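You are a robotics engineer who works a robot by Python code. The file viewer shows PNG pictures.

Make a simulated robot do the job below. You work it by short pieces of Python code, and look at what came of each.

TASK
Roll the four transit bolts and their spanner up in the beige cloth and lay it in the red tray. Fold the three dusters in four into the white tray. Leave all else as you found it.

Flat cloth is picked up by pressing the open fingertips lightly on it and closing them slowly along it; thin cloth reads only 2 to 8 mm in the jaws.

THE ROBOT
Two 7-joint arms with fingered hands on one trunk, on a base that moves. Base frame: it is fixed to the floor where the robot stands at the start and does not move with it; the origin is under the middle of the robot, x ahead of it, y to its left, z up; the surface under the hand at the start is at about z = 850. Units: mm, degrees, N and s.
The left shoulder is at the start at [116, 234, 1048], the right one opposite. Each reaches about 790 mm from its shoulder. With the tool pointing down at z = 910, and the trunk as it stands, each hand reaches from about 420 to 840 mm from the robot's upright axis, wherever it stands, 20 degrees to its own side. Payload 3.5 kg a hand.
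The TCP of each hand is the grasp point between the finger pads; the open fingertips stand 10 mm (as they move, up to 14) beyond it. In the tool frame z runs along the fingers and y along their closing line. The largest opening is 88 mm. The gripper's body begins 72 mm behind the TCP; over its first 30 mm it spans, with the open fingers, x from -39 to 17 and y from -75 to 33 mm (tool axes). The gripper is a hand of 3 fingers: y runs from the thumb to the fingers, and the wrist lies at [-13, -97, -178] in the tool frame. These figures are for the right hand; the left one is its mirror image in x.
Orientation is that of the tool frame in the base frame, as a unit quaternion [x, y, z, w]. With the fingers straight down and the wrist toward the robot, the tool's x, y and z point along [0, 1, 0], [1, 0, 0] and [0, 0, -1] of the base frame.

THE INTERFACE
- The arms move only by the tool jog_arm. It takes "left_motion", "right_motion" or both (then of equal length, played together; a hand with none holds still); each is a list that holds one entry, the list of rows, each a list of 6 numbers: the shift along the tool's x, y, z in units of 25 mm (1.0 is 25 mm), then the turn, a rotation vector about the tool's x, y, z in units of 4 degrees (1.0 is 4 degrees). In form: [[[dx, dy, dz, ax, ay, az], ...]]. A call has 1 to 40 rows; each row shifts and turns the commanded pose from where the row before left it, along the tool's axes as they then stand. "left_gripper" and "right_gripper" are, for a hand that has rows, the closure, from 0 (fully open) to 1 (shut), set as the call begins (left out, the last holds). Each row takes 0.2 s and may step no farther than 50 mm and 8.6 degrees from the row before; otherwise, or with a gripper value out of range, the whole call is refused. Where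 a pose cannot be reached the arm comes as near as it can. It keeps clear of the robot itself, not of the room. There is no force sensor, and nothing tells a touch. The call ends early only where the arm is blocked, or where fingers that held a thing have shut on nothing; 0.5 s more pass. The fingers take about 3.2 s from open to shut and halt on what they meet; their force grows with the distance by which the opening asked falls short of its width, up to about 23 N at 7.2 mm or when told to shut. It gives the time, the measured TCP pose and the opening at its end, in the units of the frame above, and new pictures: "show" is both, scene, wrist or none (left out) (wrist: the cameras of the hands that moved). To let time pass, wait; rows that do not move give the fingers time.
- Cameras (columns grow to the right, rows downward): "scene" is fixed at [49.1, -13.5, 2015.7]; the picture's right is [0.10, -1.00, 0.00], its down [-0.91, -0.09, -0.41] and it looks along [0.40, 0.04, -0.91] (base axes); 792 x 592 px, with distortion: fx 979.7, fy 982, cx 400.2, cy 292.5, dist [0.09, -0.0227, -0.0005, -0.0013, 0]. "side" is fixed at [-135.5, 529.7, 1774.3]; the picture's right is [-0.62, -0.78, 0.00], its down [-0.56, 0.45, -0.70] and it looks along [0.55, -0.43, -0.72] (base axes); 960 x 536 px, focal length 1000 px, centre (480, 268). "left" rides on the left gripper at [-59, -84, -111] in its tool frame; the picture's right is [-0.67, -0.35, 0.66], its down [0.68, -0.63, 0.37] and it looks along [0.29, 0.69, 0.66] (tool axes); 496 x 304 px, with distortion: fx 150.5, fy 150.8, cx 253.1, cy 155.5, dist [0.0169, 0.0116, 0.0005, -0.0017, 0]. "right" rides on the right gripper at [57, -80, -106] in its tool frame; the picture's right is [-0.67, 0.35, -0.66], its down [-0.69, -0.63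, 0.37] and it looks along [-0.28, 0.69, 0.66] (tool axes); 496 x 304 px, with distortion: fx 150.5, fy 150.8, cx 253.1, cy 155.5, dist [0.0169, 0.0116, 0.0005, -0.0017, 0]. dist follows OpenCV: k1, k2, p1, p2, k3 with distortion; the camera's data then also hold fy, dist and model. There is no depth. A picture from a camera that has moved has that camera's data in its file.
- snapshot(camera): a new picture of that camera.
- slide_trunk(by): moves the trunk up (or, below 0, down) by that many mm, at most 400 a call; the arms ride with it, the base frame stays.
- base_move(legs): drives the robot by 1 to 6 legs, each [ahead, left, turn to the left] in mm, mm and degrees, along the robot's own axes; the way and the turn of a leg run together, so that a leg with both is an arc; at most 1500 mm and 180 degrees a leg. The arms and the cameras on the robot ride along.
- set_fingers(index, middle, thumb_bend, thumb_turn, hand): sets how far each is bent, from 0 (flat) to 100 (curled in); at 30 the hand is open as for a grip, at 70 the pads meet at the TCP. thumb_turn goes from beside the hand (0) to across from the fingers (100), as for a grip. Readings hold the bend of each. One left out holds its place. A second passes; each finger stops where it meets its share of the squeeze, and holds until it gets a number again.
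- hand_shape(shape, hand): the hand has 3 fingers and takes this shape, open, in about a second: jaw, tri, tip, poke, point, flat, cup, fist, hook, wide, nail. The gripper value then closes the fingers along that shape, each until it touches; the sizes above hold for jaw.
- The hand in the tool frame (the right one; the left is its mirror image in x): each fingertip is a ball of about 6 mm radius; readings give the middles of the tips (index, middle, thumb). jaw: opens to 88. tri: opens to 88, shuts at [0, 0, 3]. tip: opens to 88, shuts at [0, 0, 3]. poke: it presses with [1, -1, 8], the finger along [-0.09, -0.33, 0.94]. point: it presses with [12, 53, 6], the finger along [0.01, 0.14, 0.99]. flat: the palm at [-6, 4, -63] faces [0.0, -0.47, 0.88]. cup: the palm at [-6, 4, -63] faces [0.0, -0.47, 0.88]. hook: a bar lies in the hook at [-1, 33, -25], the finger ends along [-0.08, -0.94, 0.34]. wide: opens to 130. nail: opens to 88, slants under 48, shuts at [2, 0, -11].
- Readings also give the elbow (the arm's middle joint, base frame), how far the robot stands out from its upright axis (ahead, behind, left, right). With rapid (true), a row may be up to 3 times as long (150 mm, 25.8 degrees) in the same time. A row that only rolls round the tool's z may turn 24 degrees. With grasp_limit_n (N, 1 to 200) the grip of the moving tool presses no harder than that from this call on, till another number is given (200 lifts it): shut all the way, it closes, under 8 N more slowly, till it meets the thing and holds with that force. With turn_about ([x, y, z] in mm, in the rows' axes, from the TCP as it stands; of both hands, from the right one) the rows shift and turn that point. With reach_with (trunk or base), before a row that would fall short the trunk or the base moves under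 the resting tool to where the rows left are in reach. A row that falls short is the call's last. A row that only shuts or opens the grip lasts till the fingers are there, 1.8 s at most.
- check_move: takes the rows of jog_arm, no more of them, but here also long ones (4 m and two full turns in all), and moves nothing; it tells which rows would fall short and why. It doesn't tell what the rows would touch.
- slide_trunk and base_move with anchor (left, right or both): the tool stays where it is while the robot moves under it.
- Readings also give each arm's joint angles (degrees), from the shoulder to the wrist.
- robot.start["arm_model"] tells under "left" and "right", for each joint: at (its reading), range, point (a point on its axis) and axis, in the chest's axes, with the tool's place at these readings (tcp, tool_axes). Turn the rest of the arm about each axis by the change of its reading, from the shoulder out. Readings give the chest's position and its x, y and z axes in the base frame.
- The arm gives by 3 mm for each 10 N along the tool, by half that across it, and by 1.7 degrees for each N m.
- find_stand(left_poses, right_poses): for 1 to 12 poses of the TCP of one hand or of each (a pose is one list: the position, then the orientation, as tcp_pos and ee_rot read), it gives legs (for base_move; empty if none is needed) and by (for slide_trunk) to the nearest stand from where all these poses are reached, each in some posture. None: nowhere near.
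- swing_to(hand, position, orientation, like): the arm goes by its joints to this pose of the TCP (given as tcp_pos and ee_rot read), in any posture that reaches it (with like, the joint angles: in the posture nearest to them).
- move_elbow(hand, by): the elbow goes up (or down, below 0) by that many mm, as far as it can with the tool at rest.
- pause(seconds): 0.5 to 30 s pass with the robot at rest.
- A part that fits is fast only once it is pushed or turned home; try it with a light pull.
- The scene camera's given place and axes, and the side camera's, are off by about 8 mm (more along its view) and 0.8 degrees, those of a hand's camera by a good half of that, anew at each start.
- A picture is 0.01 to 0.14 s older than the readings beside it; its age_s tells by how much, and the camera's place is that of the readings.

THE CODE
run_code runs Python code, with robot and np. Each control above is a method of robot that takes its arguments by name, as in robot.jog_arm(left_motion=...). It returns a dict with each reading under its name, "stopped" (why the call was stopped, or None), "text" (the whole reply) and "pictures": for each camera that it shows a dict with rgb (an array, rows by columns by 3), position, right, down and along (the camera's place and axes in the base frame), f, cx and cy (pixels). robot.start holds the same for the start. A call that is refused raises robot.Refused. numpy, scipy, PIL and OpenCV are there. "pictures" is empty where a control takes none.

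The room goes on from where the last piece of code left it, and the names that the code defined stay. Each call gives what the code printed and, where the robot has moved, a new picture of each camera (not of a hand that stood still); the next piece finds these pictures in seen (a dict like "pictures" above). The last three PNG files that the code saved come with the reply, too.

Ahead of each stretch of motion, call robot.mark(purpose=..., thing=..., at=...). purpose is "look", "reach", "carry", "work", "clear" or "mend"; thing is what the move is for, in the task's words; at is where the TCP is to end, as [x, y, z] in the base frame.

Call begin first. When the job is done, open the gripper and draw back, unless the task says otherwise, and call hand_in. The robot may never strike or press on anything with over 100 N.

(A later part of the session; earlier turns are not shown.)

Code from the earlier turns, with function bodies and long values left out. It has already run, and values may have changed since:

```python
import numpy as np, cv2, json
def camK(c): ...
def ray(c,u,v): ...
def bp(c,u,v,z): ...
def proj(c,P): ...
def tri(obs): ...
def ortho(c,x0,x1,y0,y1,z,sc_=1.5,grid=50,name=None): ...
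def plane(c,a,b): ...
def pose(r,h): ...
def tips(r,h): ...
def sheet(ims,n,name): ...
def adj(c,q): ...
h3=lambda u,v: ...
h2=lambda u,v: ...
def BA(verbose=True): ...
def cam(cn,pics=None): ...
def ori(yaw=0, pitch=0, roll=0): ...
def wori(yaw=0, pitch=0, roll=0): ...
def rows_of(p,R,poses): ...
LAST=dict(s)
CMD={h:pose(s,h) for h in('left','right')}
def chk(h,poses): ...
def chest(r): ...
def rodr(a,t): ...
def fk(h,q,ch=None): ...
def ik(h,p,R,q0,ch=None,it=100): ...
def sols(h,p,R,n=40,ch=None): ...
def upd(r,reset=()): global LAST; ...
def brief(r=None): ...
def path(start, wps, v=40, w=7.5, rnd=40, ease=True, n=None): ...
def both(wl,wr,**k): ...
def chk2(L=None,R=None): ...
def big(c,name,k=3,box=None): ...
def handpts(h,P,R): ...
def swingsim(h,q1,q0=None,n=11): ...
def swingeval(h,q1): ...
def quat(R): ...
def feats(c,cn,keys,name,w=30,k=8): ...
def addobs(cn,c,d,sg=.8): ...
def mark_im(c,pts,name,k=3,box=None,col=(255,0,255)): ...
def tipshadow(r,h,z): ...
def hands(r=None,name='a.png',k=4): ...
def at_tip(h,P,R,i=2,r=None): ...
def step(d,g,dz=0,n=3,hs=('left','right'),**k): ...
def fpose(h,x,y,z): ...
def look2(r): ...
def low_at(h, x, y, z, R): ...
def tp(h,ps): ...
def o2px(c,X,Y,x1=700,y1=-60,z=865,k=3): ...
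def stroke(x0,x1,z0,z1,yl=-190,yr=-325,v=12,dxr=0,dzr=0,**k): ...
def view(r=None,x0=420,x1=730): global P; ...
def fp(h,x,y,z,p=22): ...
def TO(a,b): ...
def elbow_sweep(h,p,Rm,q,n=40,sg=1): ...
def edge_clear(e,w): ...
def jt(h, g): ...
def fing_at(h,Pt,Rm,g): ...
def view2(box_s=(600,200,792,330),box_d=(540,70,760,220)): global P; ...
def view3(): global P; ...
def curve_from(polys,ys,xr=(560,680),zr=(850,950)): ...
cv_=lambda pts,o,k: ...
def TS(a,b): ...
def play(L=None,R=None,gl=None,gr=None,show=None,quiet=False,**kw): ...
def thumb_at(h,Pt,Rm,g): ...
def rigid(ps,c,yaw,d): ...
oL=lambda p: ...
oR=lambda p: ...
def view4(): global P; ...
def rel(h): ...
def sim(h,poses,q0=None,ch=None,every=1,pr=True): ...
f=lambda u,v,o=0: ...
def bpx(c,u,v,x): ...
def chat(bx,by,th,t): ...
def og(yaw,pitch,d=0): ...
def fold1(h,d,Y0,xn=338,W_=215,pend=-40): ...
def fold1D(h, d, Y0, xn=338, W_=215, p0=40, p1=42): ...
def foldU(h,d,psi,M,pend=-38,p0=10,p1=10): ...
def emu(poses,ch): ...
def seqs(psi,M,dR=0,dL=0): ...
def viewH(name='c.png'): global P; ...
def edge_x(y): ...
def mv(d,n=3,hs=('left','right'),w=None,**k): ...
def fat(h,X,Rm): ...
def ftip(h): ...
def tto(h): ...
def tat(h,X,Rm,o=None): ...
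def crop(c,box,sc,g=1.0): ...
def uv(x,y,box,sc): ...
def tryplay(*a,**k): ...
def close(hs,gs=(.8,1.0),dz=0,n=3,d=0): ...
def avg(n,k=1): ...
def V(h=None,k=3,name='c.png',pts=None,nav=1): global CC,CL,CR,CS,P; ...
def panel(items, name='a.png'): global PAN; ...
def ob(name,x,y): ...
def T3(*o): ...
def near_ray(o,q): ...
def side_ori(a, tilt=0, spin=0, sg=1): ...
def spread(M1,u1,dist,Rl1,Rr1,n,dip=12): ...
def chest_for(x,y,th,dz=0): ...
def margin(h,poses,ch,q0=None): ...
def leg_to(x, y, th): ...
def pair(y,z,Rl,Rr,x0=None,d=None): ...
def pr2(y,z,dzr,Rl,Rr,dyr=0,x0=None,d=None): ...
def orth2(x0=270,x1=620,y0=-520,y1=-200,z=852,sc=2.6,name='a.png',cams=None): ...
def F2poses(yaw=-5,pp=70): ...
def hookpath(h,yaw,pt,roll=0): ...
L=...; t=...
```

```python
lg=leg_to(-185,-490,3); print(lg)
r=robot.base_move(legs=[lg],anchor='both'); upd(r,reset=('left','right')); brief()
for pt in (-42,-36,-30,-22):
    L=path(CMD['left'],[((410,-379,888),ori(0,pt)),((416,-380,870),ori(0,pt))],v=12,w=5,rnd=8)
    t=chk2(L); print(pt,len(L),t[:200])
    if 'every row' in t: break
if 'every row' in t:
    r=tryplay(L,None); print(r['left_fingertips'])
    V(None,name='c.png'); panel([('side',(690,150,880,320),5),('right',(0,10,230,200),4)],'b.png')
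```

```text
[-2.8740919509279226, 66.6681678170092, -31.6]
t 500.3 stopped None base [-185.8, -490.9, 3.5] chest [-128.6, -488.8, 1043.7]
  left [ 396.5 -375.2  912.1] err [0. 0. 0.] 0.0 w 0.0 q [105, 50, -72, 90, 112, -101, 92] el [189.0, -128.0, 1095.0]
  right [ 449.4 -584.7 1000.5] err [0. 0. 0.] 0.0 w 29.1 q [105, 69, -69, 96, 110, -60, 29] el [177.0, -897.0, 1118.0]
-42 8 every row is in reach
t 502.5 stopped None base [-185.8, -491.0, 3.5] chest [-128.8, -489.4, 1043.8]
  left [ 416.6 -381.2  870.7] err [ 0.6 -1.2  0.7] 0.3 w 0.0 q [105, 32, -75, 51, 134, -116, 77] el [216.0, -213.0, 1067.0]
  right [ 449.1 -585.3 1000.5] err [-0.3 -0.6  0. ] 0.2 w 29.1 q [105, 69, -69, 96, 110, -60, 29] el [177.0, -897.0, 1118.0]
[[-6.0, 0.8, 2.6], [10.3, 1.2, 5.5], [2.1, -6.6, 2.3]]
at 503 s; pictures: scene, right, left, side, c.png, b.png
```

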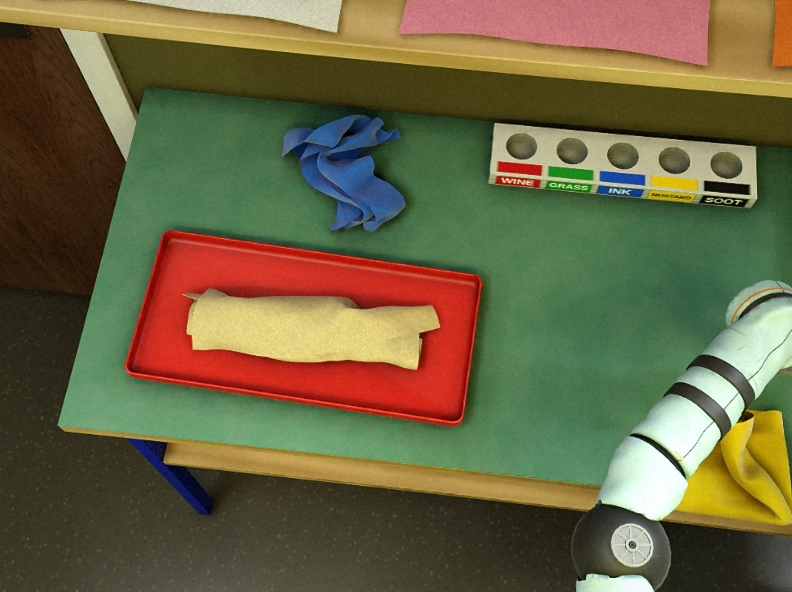

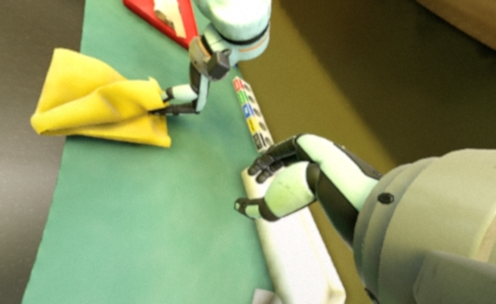

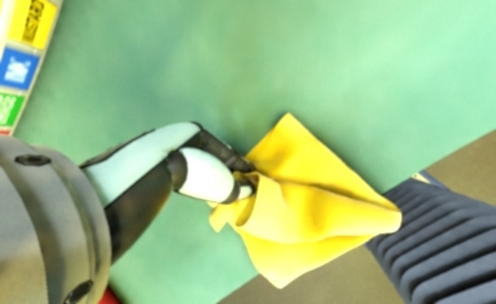

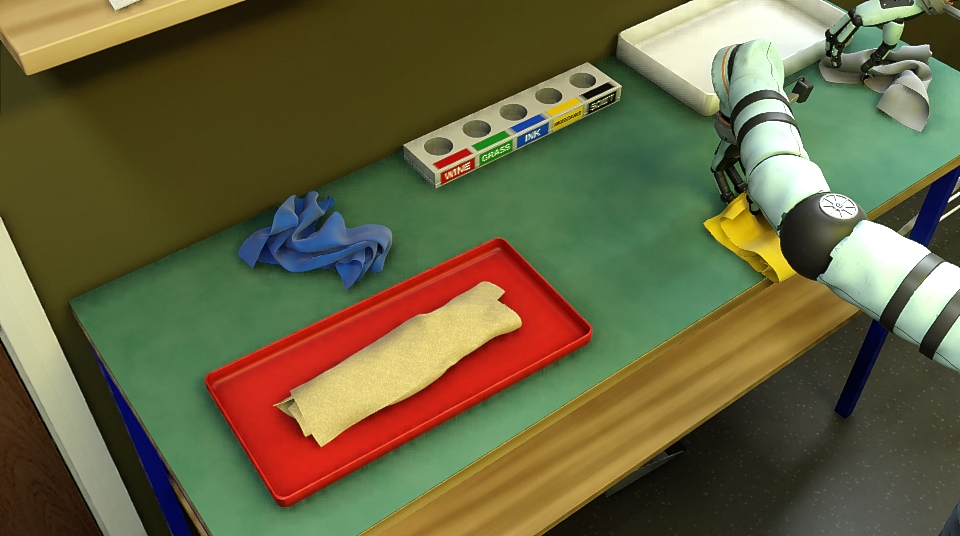

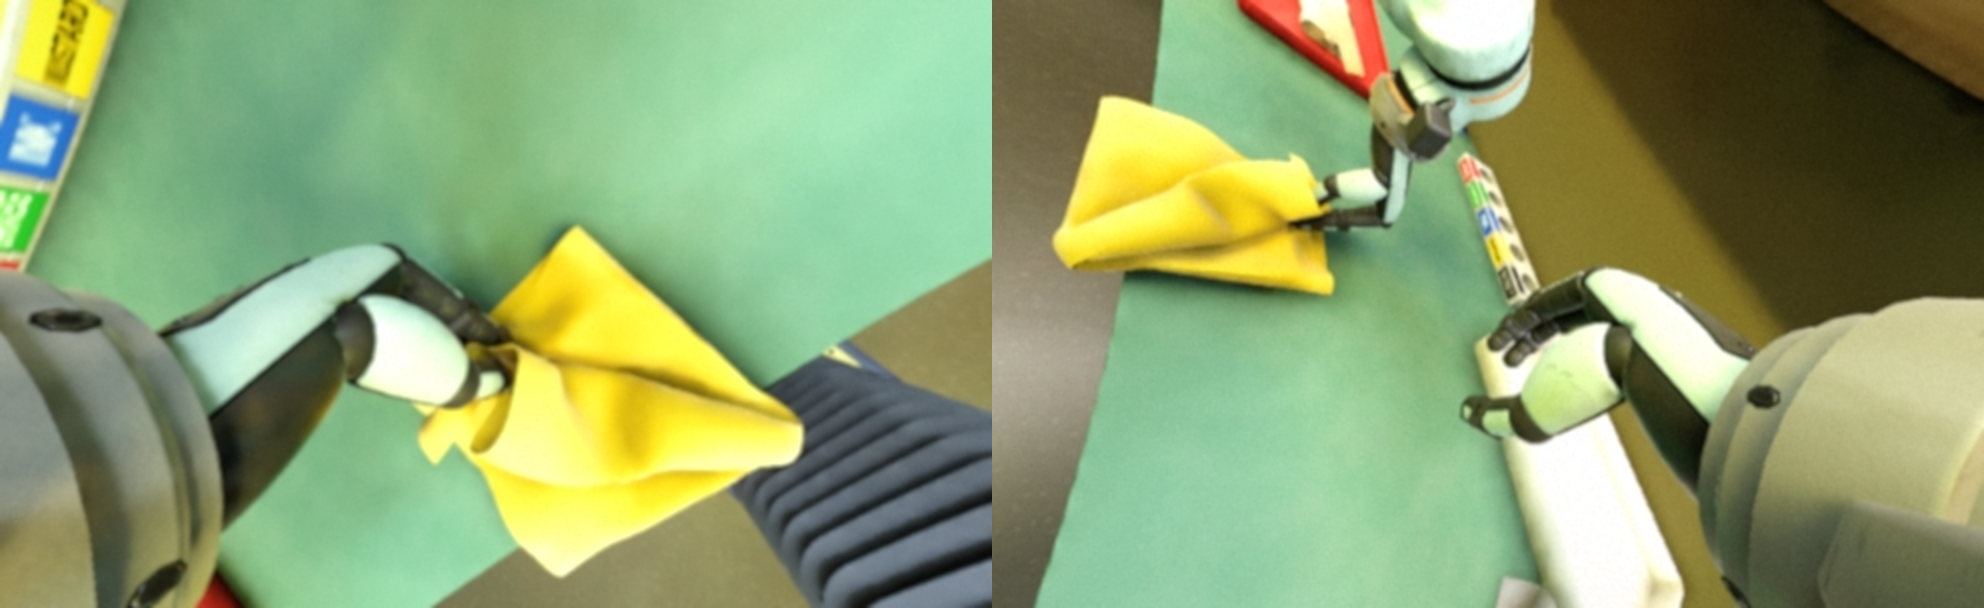

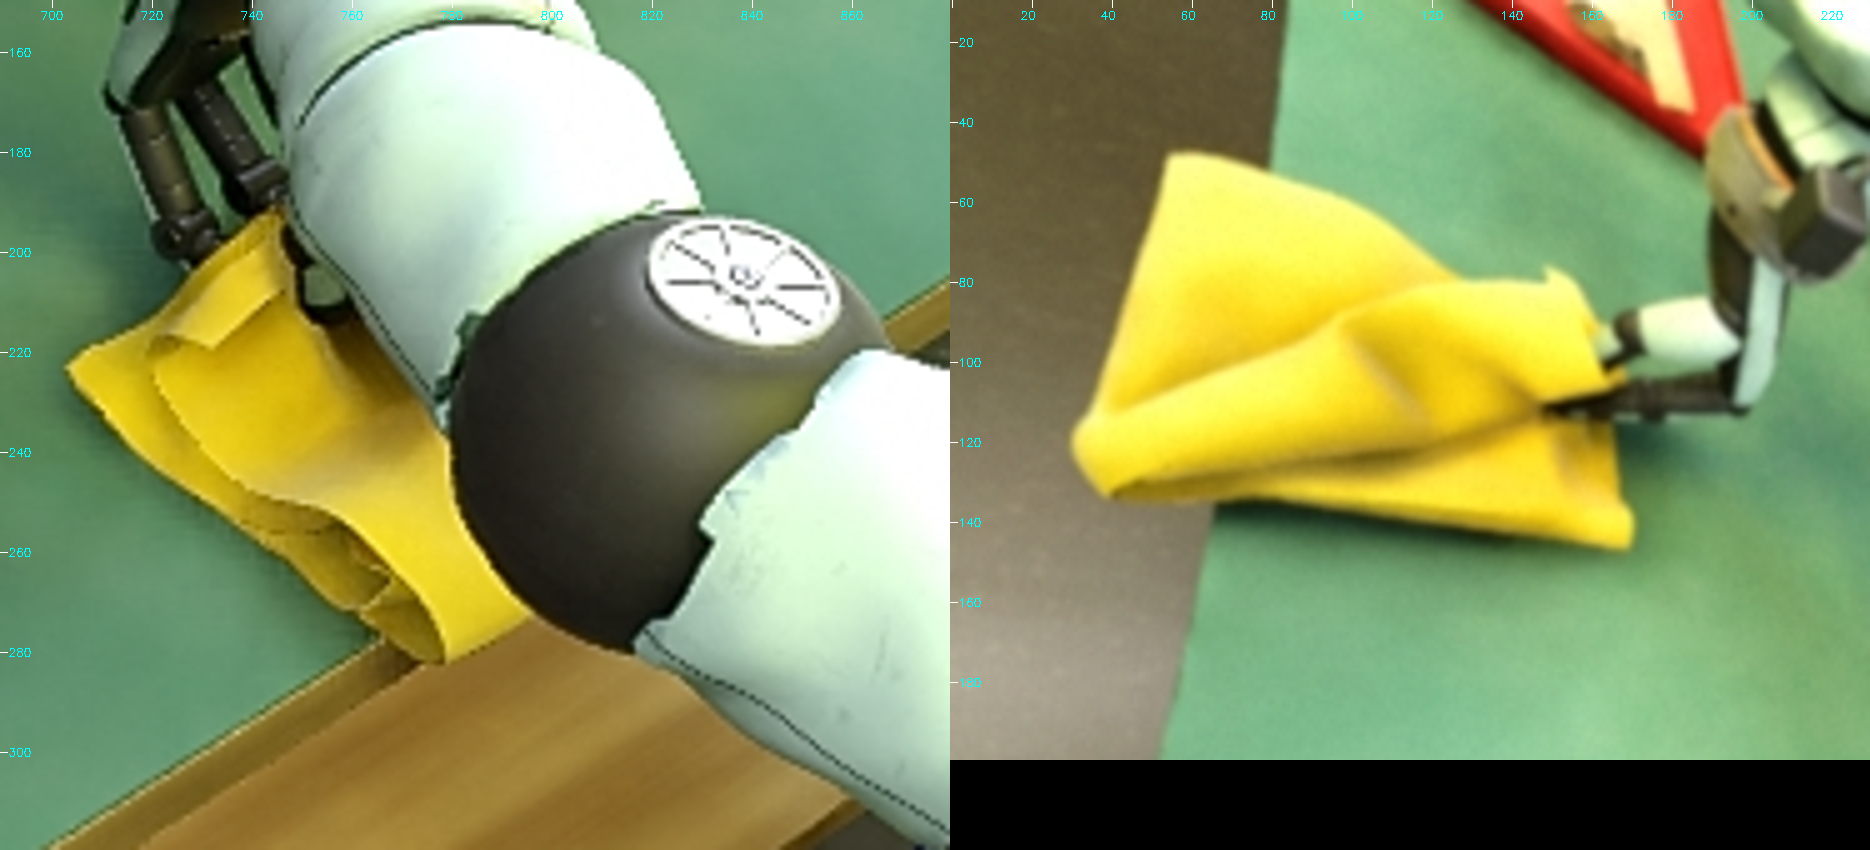

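```python
V(None)
```

```text
at 503 s; pictures: c.png
```

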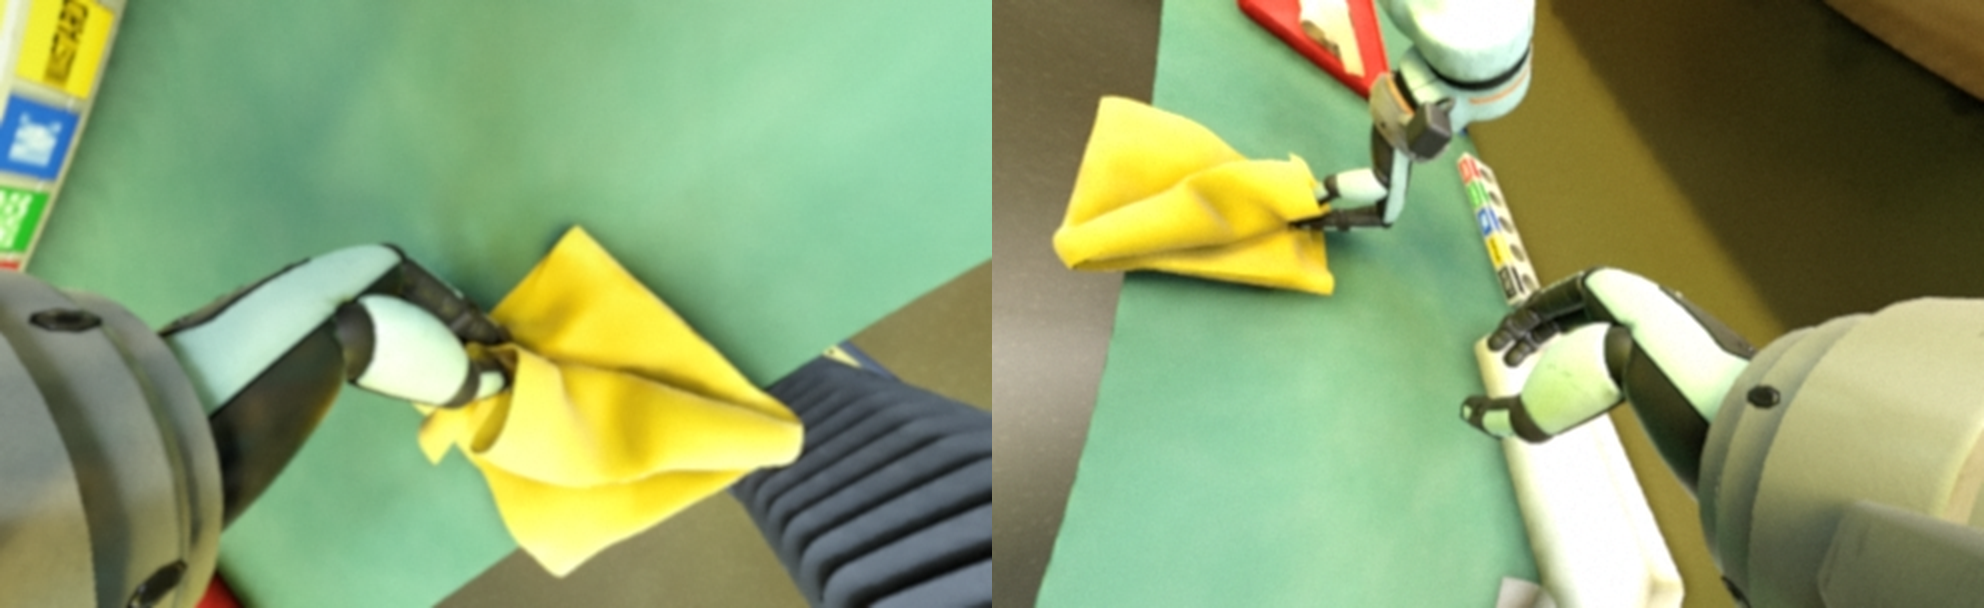

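```python
V(False,nav=3)
brief()
print(tips(LAST,'left').round(1))
for n,c in (('scene',CC),('side',CS)):
    print(n,[np.round(proj(c,np.array(p,float))) for p in [(308,-316,850),(442,-452,850),(416,-381,870)]])
panel([('left',(190,90,420,304),4),('right',(10,20,220,170),4)],'a.png')
orth2(270,520,-500,-270,856,3.5,'b.png')
```

```text
t 502.5 stopped None base [-185.8, -491.0, 3.5] chest [-128.8, -489.4, 1043.8]
  left [ 416.6 -381.2  870.7] err [ 0.6 -1.2  0.7] 0.3 w 0.0 q [105, 32, -75, 51, 134, -116, 77] el [216.0, -213.0, 1067.0]
  right [ 449.1 -585.3 1000.5] err [-0.3 -0.6  0. ] 0.2 w 29.1 q [105, 69, -69, 96, 110, -60, 29] el [177.0, -897.0, 1118.0]
[[ 415.4 -387.2  868.2]
 [ 413.9 -370.9  865.8]
 [ 410.2 -379.1  873.4]]
scene [array([[670., 512.]]), array([[781., 412.]]), array([[727., 423.]])]
side [array([[781., 286.]]), array([[769., 188.]]), array([[752., 208.]])]
at 503 s; pictures: a.png, b.png
```

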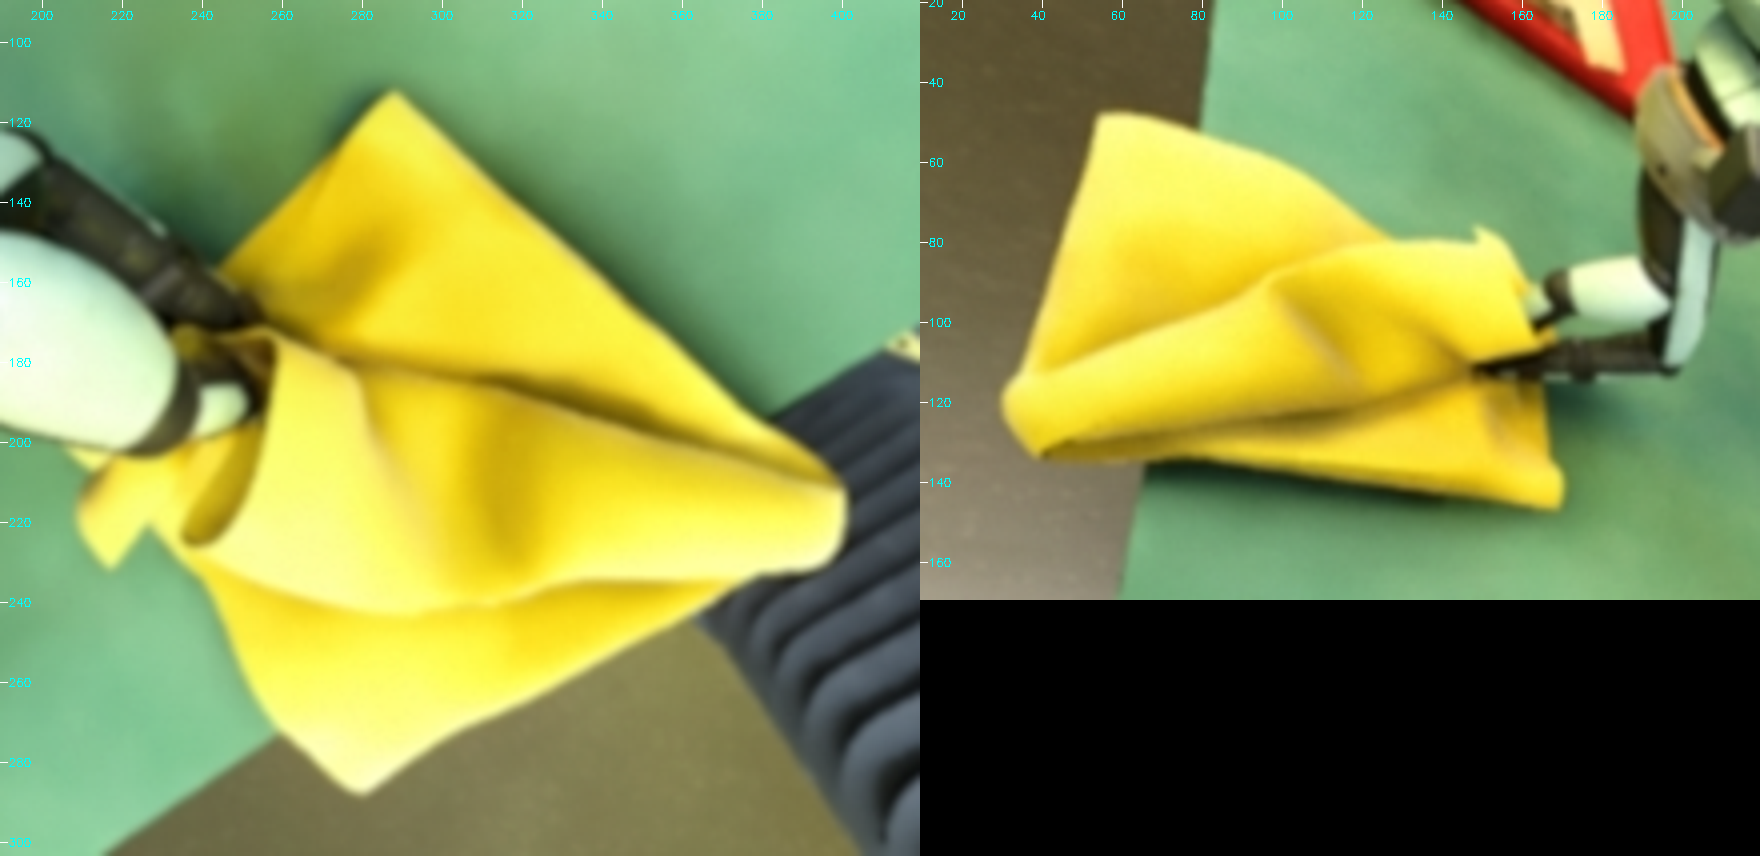

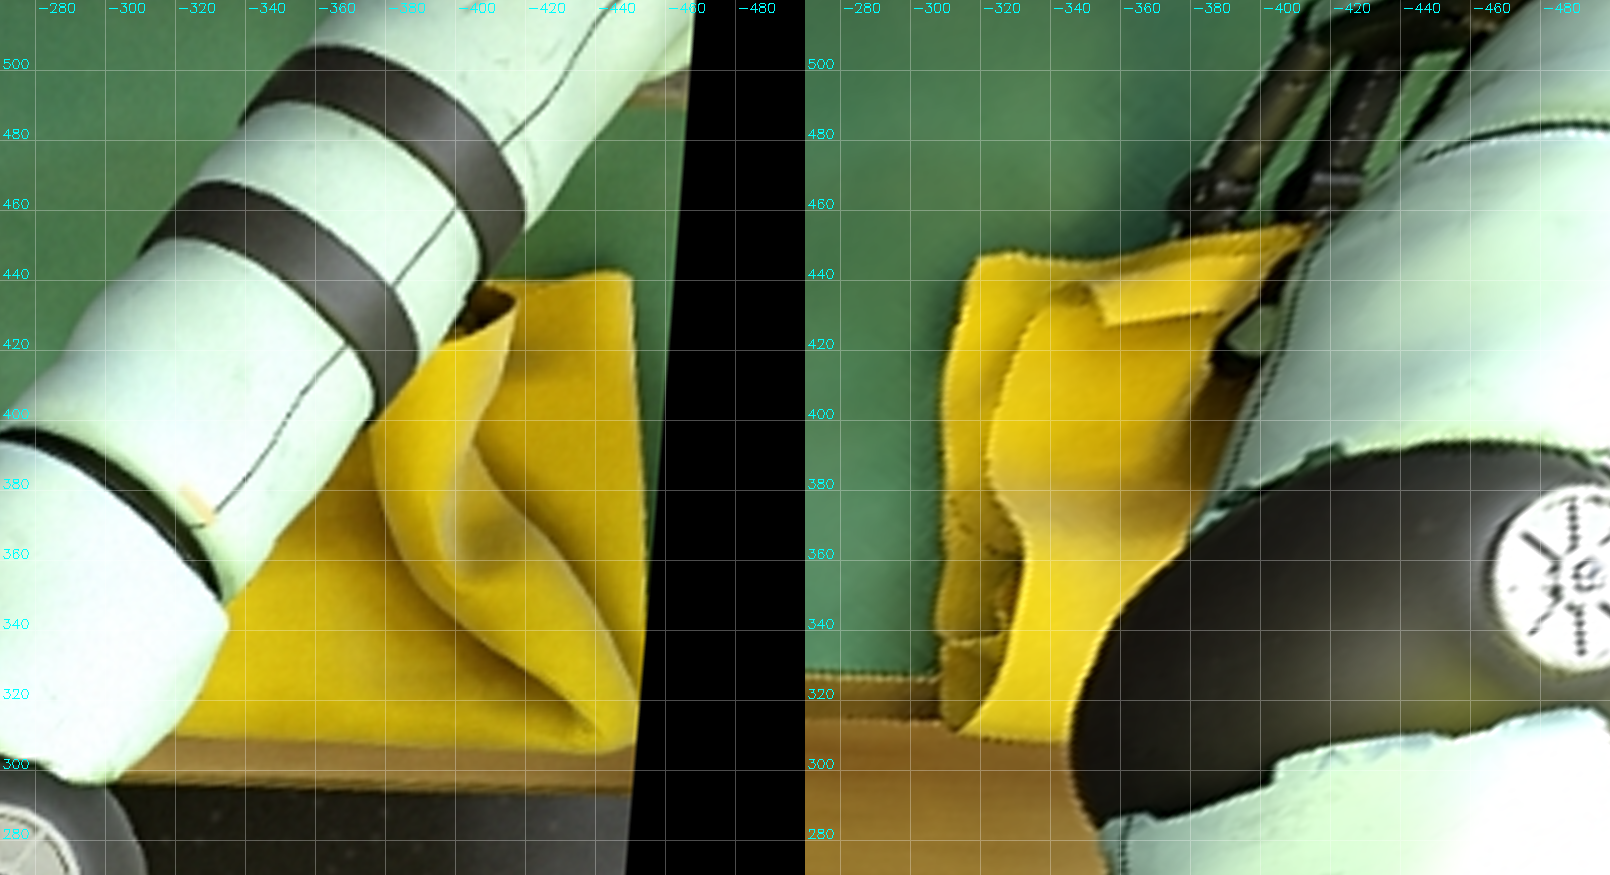

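```python
def tr(*o):
    cams={'side':CS,'scene':CC,'left':CL,'right':CR}
    p,e=tri([(cams[n],u,v) for n,u,v in o]); print(p.round(1),np.round(e,1)); return p
try:
    tr(('left',237,225),('right',152,81))
    tr(('left',257,173),('right',166,103))
    tr(('left',300,242),('right',103,87))
    tr(('left',217,231),('right',149,76))
    tr(('left',288,113),('right',169,146))
    tr(('left',280,288),('right',55,48))
    tr(('left',400,220),('right',31,121))
except Exception as e: print(e)
```

```text
[ 403.9 -364.   907.8] [1. 1.]
[ 420.7 -404.6  908.7] [1.6 1.6]
[ 352.  -379.3  878.6] [0.8 0.8]
[ 407.9 -327.6  887.7] [1. 1.]
[ 440.1 -450.4  853.9] [0.5 0.5]
[ 311.  -311.3  856.2] [0. 0.]
[ 307.6 -448.   861. ] [3.2 3.2]
at 503 s; pictures: none, as the robot has not moved
```

```python
robot.mark(purpose='work',thing='yellow duster',at=[412,-381,878])
Rm=CMD['left'][1]
F=tips(LAST,'left')[:2].mean(0)
W=[fing_at('left',F+np.array([1,0,0])*i*1.5,Rm,1-.3*min(1,(i+1)/5)) for i in range(6)]
r=tryplay(W,None,gl=.7); print(tips(r,'left').round(1))
V(False,nav=2)
panel([('left',(190,90,420,304),4),('right',(10,20,220,170),4)],'a.png')
orth2(270,520,-500,-270,856,3.5,'b.png')
```

```text
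t 504.6 stopped None base [-185.8, -491.0, 3.5] chest [-128.4, -489.1, 1043.7]
  left [ 411.2 -382.1  882. ] err [ 0.9 -1.1 -0.6] 0.3 w 26.8 q [106, 33, -75, 54, 136, -117, 79] el [215.0, -207.0, 1074.0]
  right [ 449.4 -585.  1000.3] err [ 0.  -0.3 -0.2] 0.0 w 29.1 q [105, 69, -69, 96, 110, -60, 29] el [177.0, -897.0, 1118.0]
[[ 421.7 -387.8  866.2]
 [ 424.2 -373.2  867.3]
 [ 395.5 -382.6  894.4]]
at 505 s; pictures: scene, left, side, a.png, b.png
```

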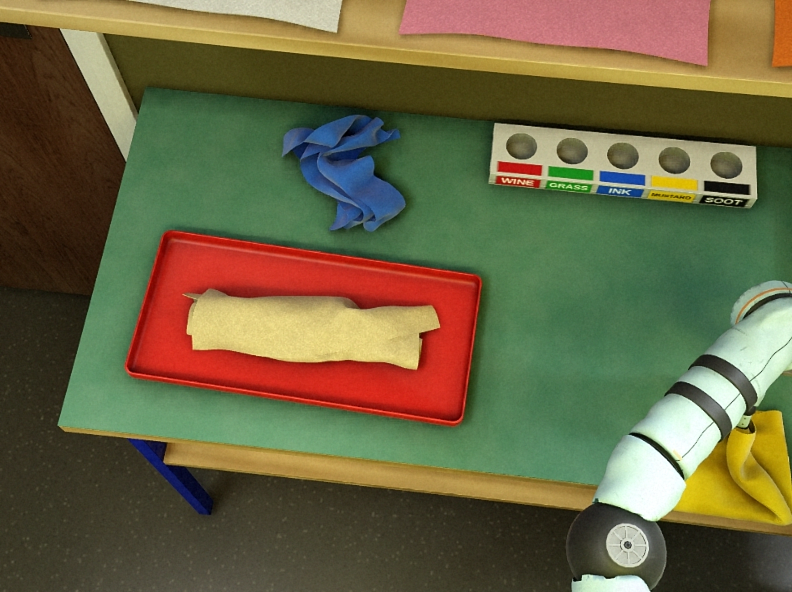

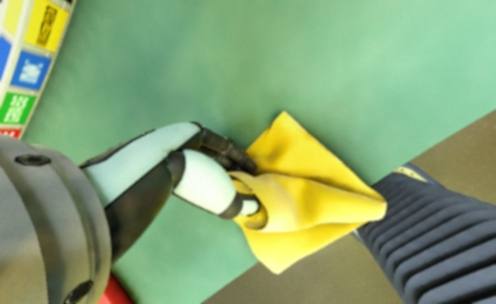

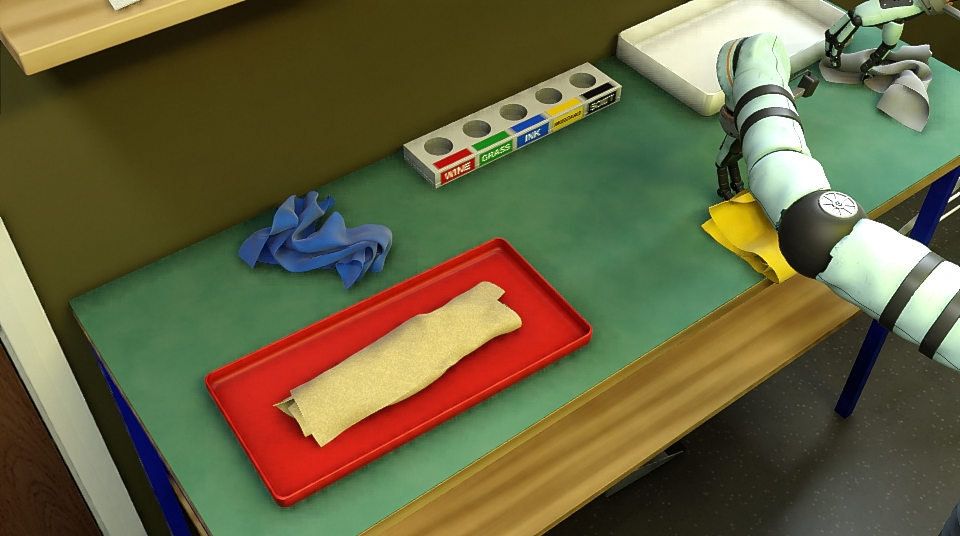

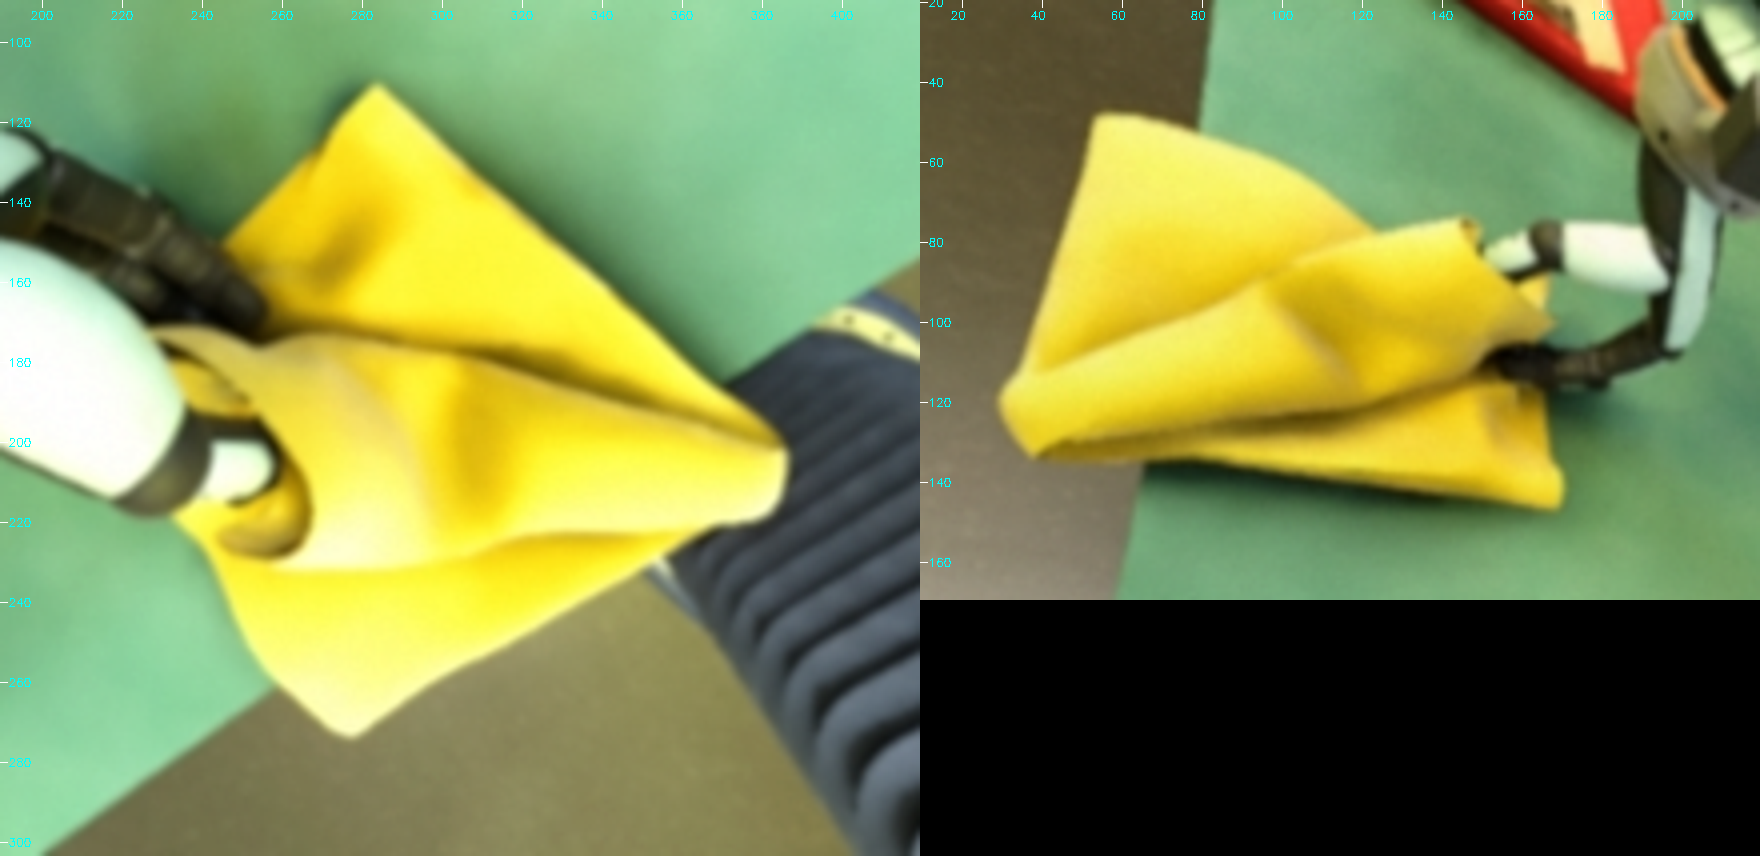

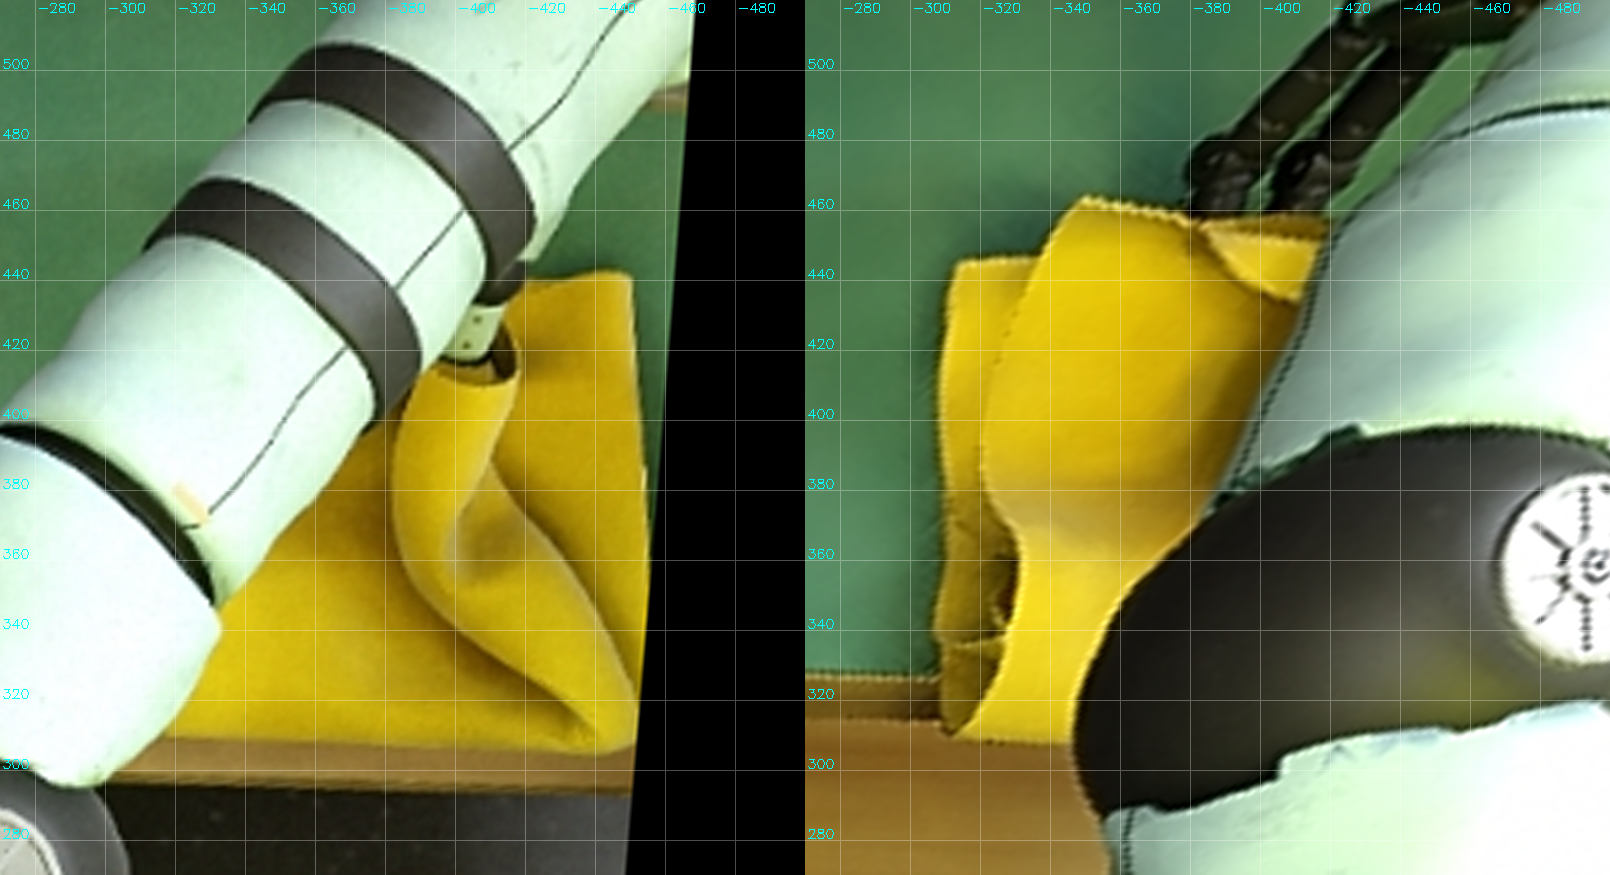

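```python
T0=tips(LAST,'left')[2]
W=[]
for i in range(6):
    u=(i+1)/6; W.append(thumb_at('left',T0+np.array([-7,-4,0])*u,ori(0,-42+20*u),.7-.32*u))
print(chk2(W,None))
r=tryplay(W,None,gl=.38,quiet=True); print(tips(r,'left').round(1))
W=path(CMD['left'],[thumb_at('left',(388,-410,896),ori(0,-22),.38),thumb_at('left',(390,-428,892),ori(0,-20),.38)],v=9,rnd=8)
print(chk2(W,None))
r=tryplay(W,None,quiet=True); print(tips(r,'left').round(1))
V(False,nav=2)
panel([('left',(190,90,420,304),4),('right',(10,20,220,170),4)],'a.png')
orth2(270,520,-500,-270,856,3.5,'b.png')
```

```text
every row is in reach
[[ 448.6 -392.5  867.5]
 [ 449.6 -379.1  868.9]
 [ 386.7 -387.7  893.5]]
every row is in reach
[[ 451.6 -434.2  867.8]
 [ 452.5 -420.8  869.3]
 [ 388.7 -429.4  891.6]]
at 508 s; pictures: scene, left, side, a.png, b.png
```

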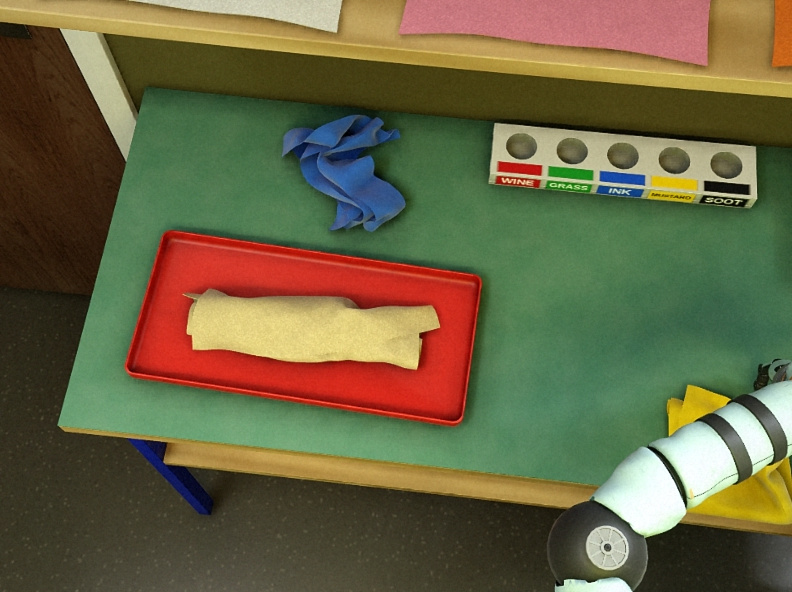

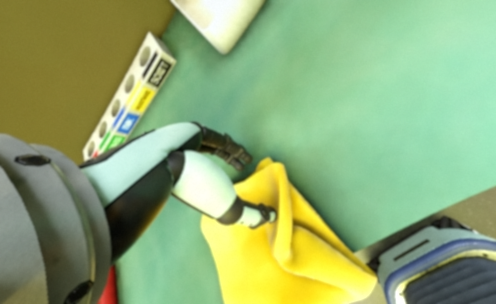

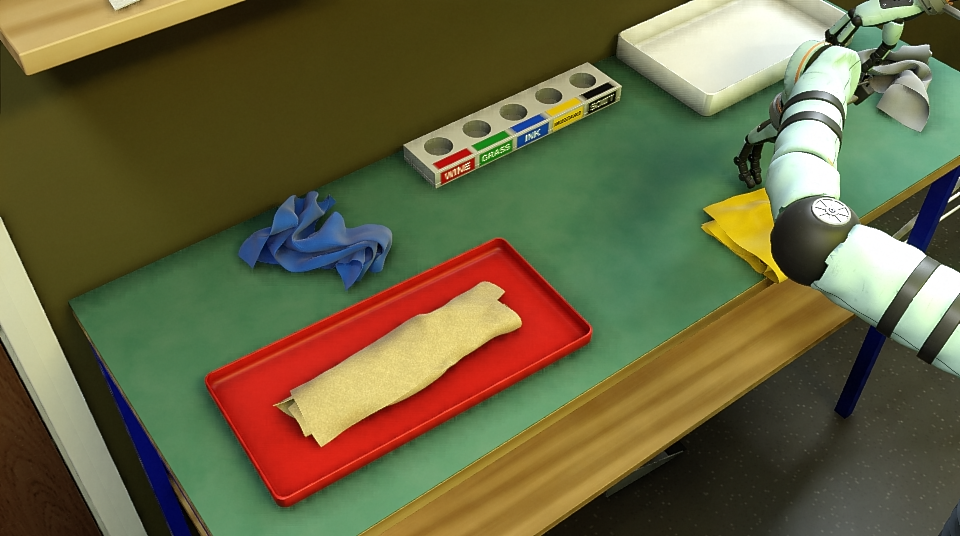

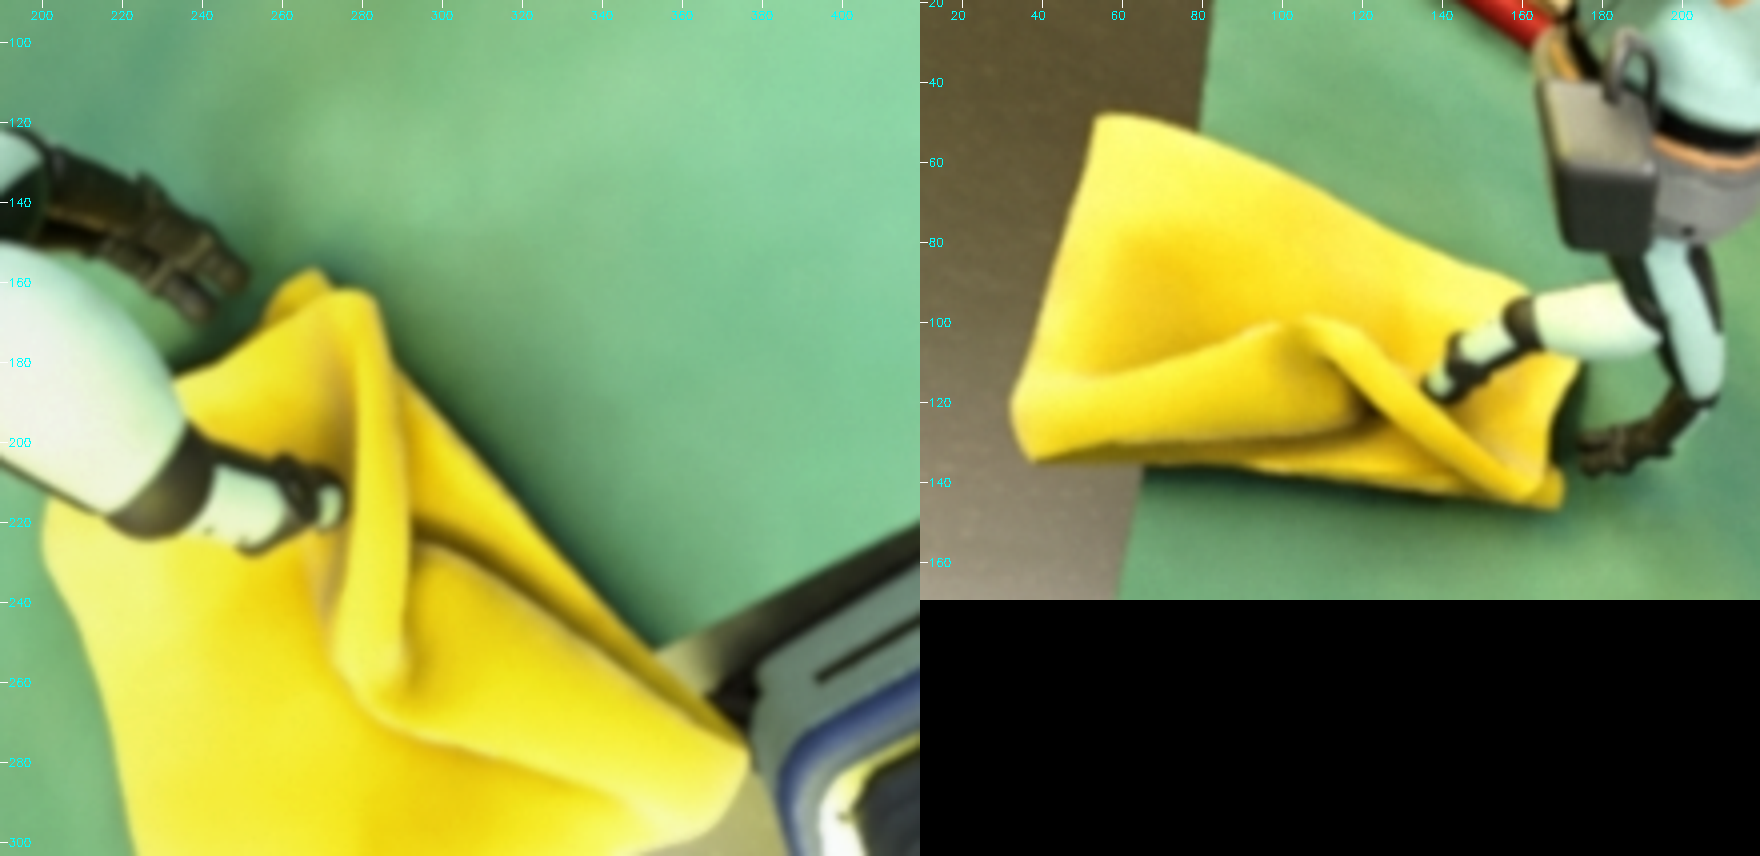

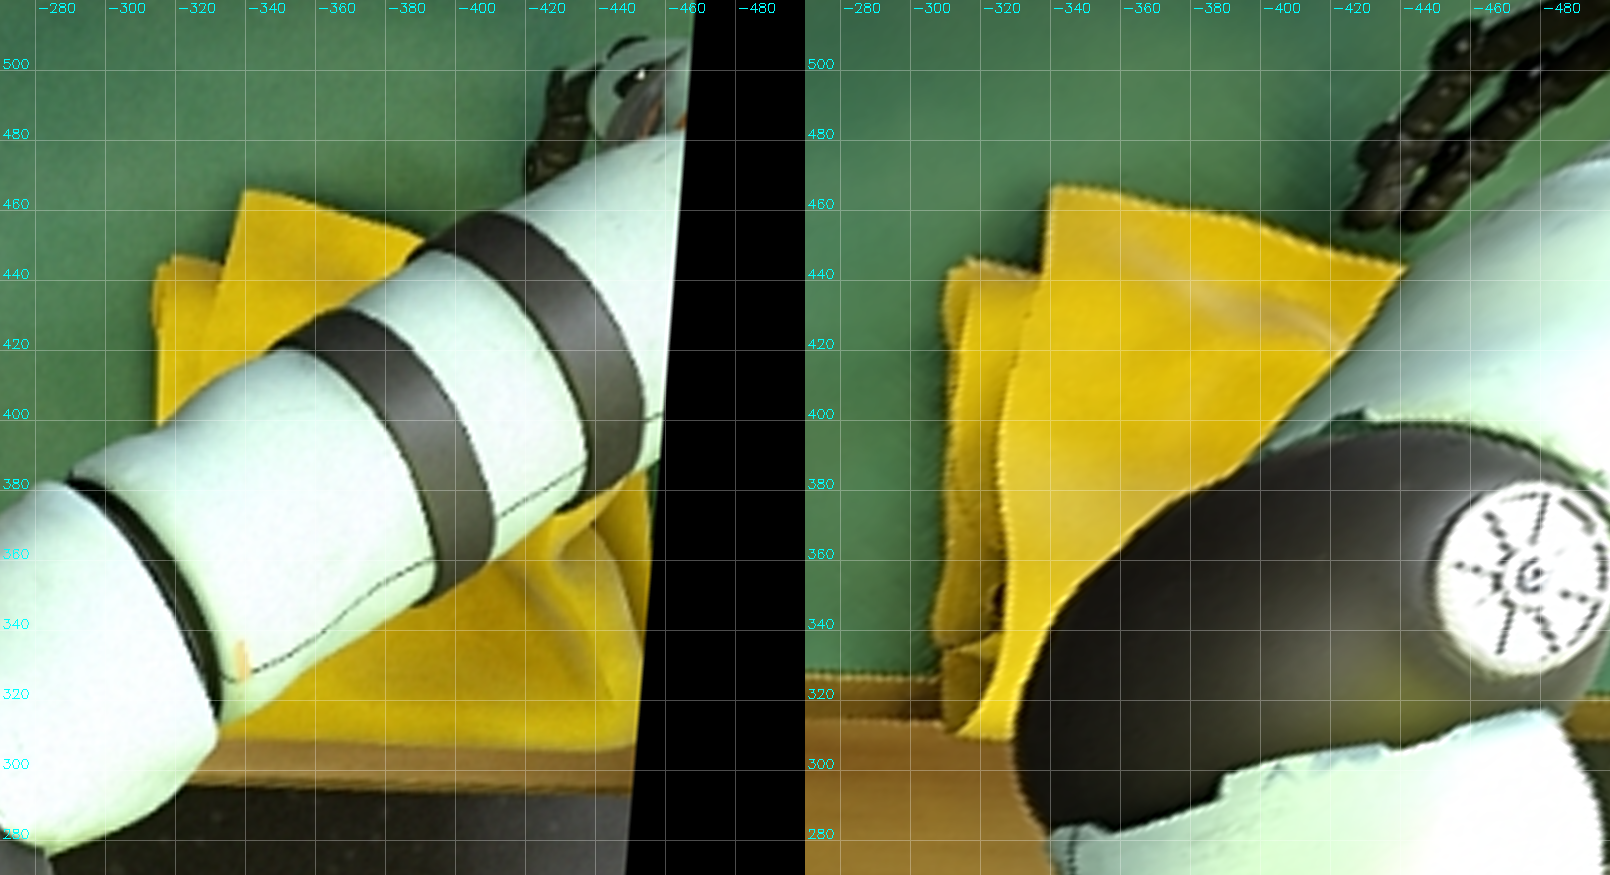

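```python
tr(('left',279,264),('right',107,100))
tr(('left',284,210),('right',138,122))
tr(('left',278,163),('right',162,143))
tr(('left',320,283),('right',72,110))
tr(('left',298,225),('right',120,125))
```

```text
[ 356.3 -408.2  883.6] [0.8 0.8]
[ 384.8 -444.6  895.9] [0.3 0.3]
[ 420.8 -460.1  875.2] [0.7 0.7]
[ 328.6 -421.4  865.1] [0.7 0.7]
[ 370.  -438.5  874.1] [0. 0.]
at 508 s; pictures: none, as the robot has not moved
```

```python
W=path(CMD['left'],[thumb_at('left',(372,-424,880),ori(0,-10),.38),thumb_at('left',(366,-440,874),ori(0,-6),.38),thumb_at('left',(368,-462,872),ori(0,-5),.38)],v=8,rnd=8)
print(chk2(W,None))
r=tryplay(W,None,quiet=True); print(tips(r,'left').round(1))
V(False,nav=2)
panel([('left',(190,90,420,304),4),('right',(10,20,220,170),4)],'a.png')
```

```text
every row is in reach
[[ 433.7 -468.3  864.7]
 [ 434.2 -454.9  866.3]
 [ 366.9 -463.4  871.6]]
at 510 s; pictures: scene, left, side, a.png
```

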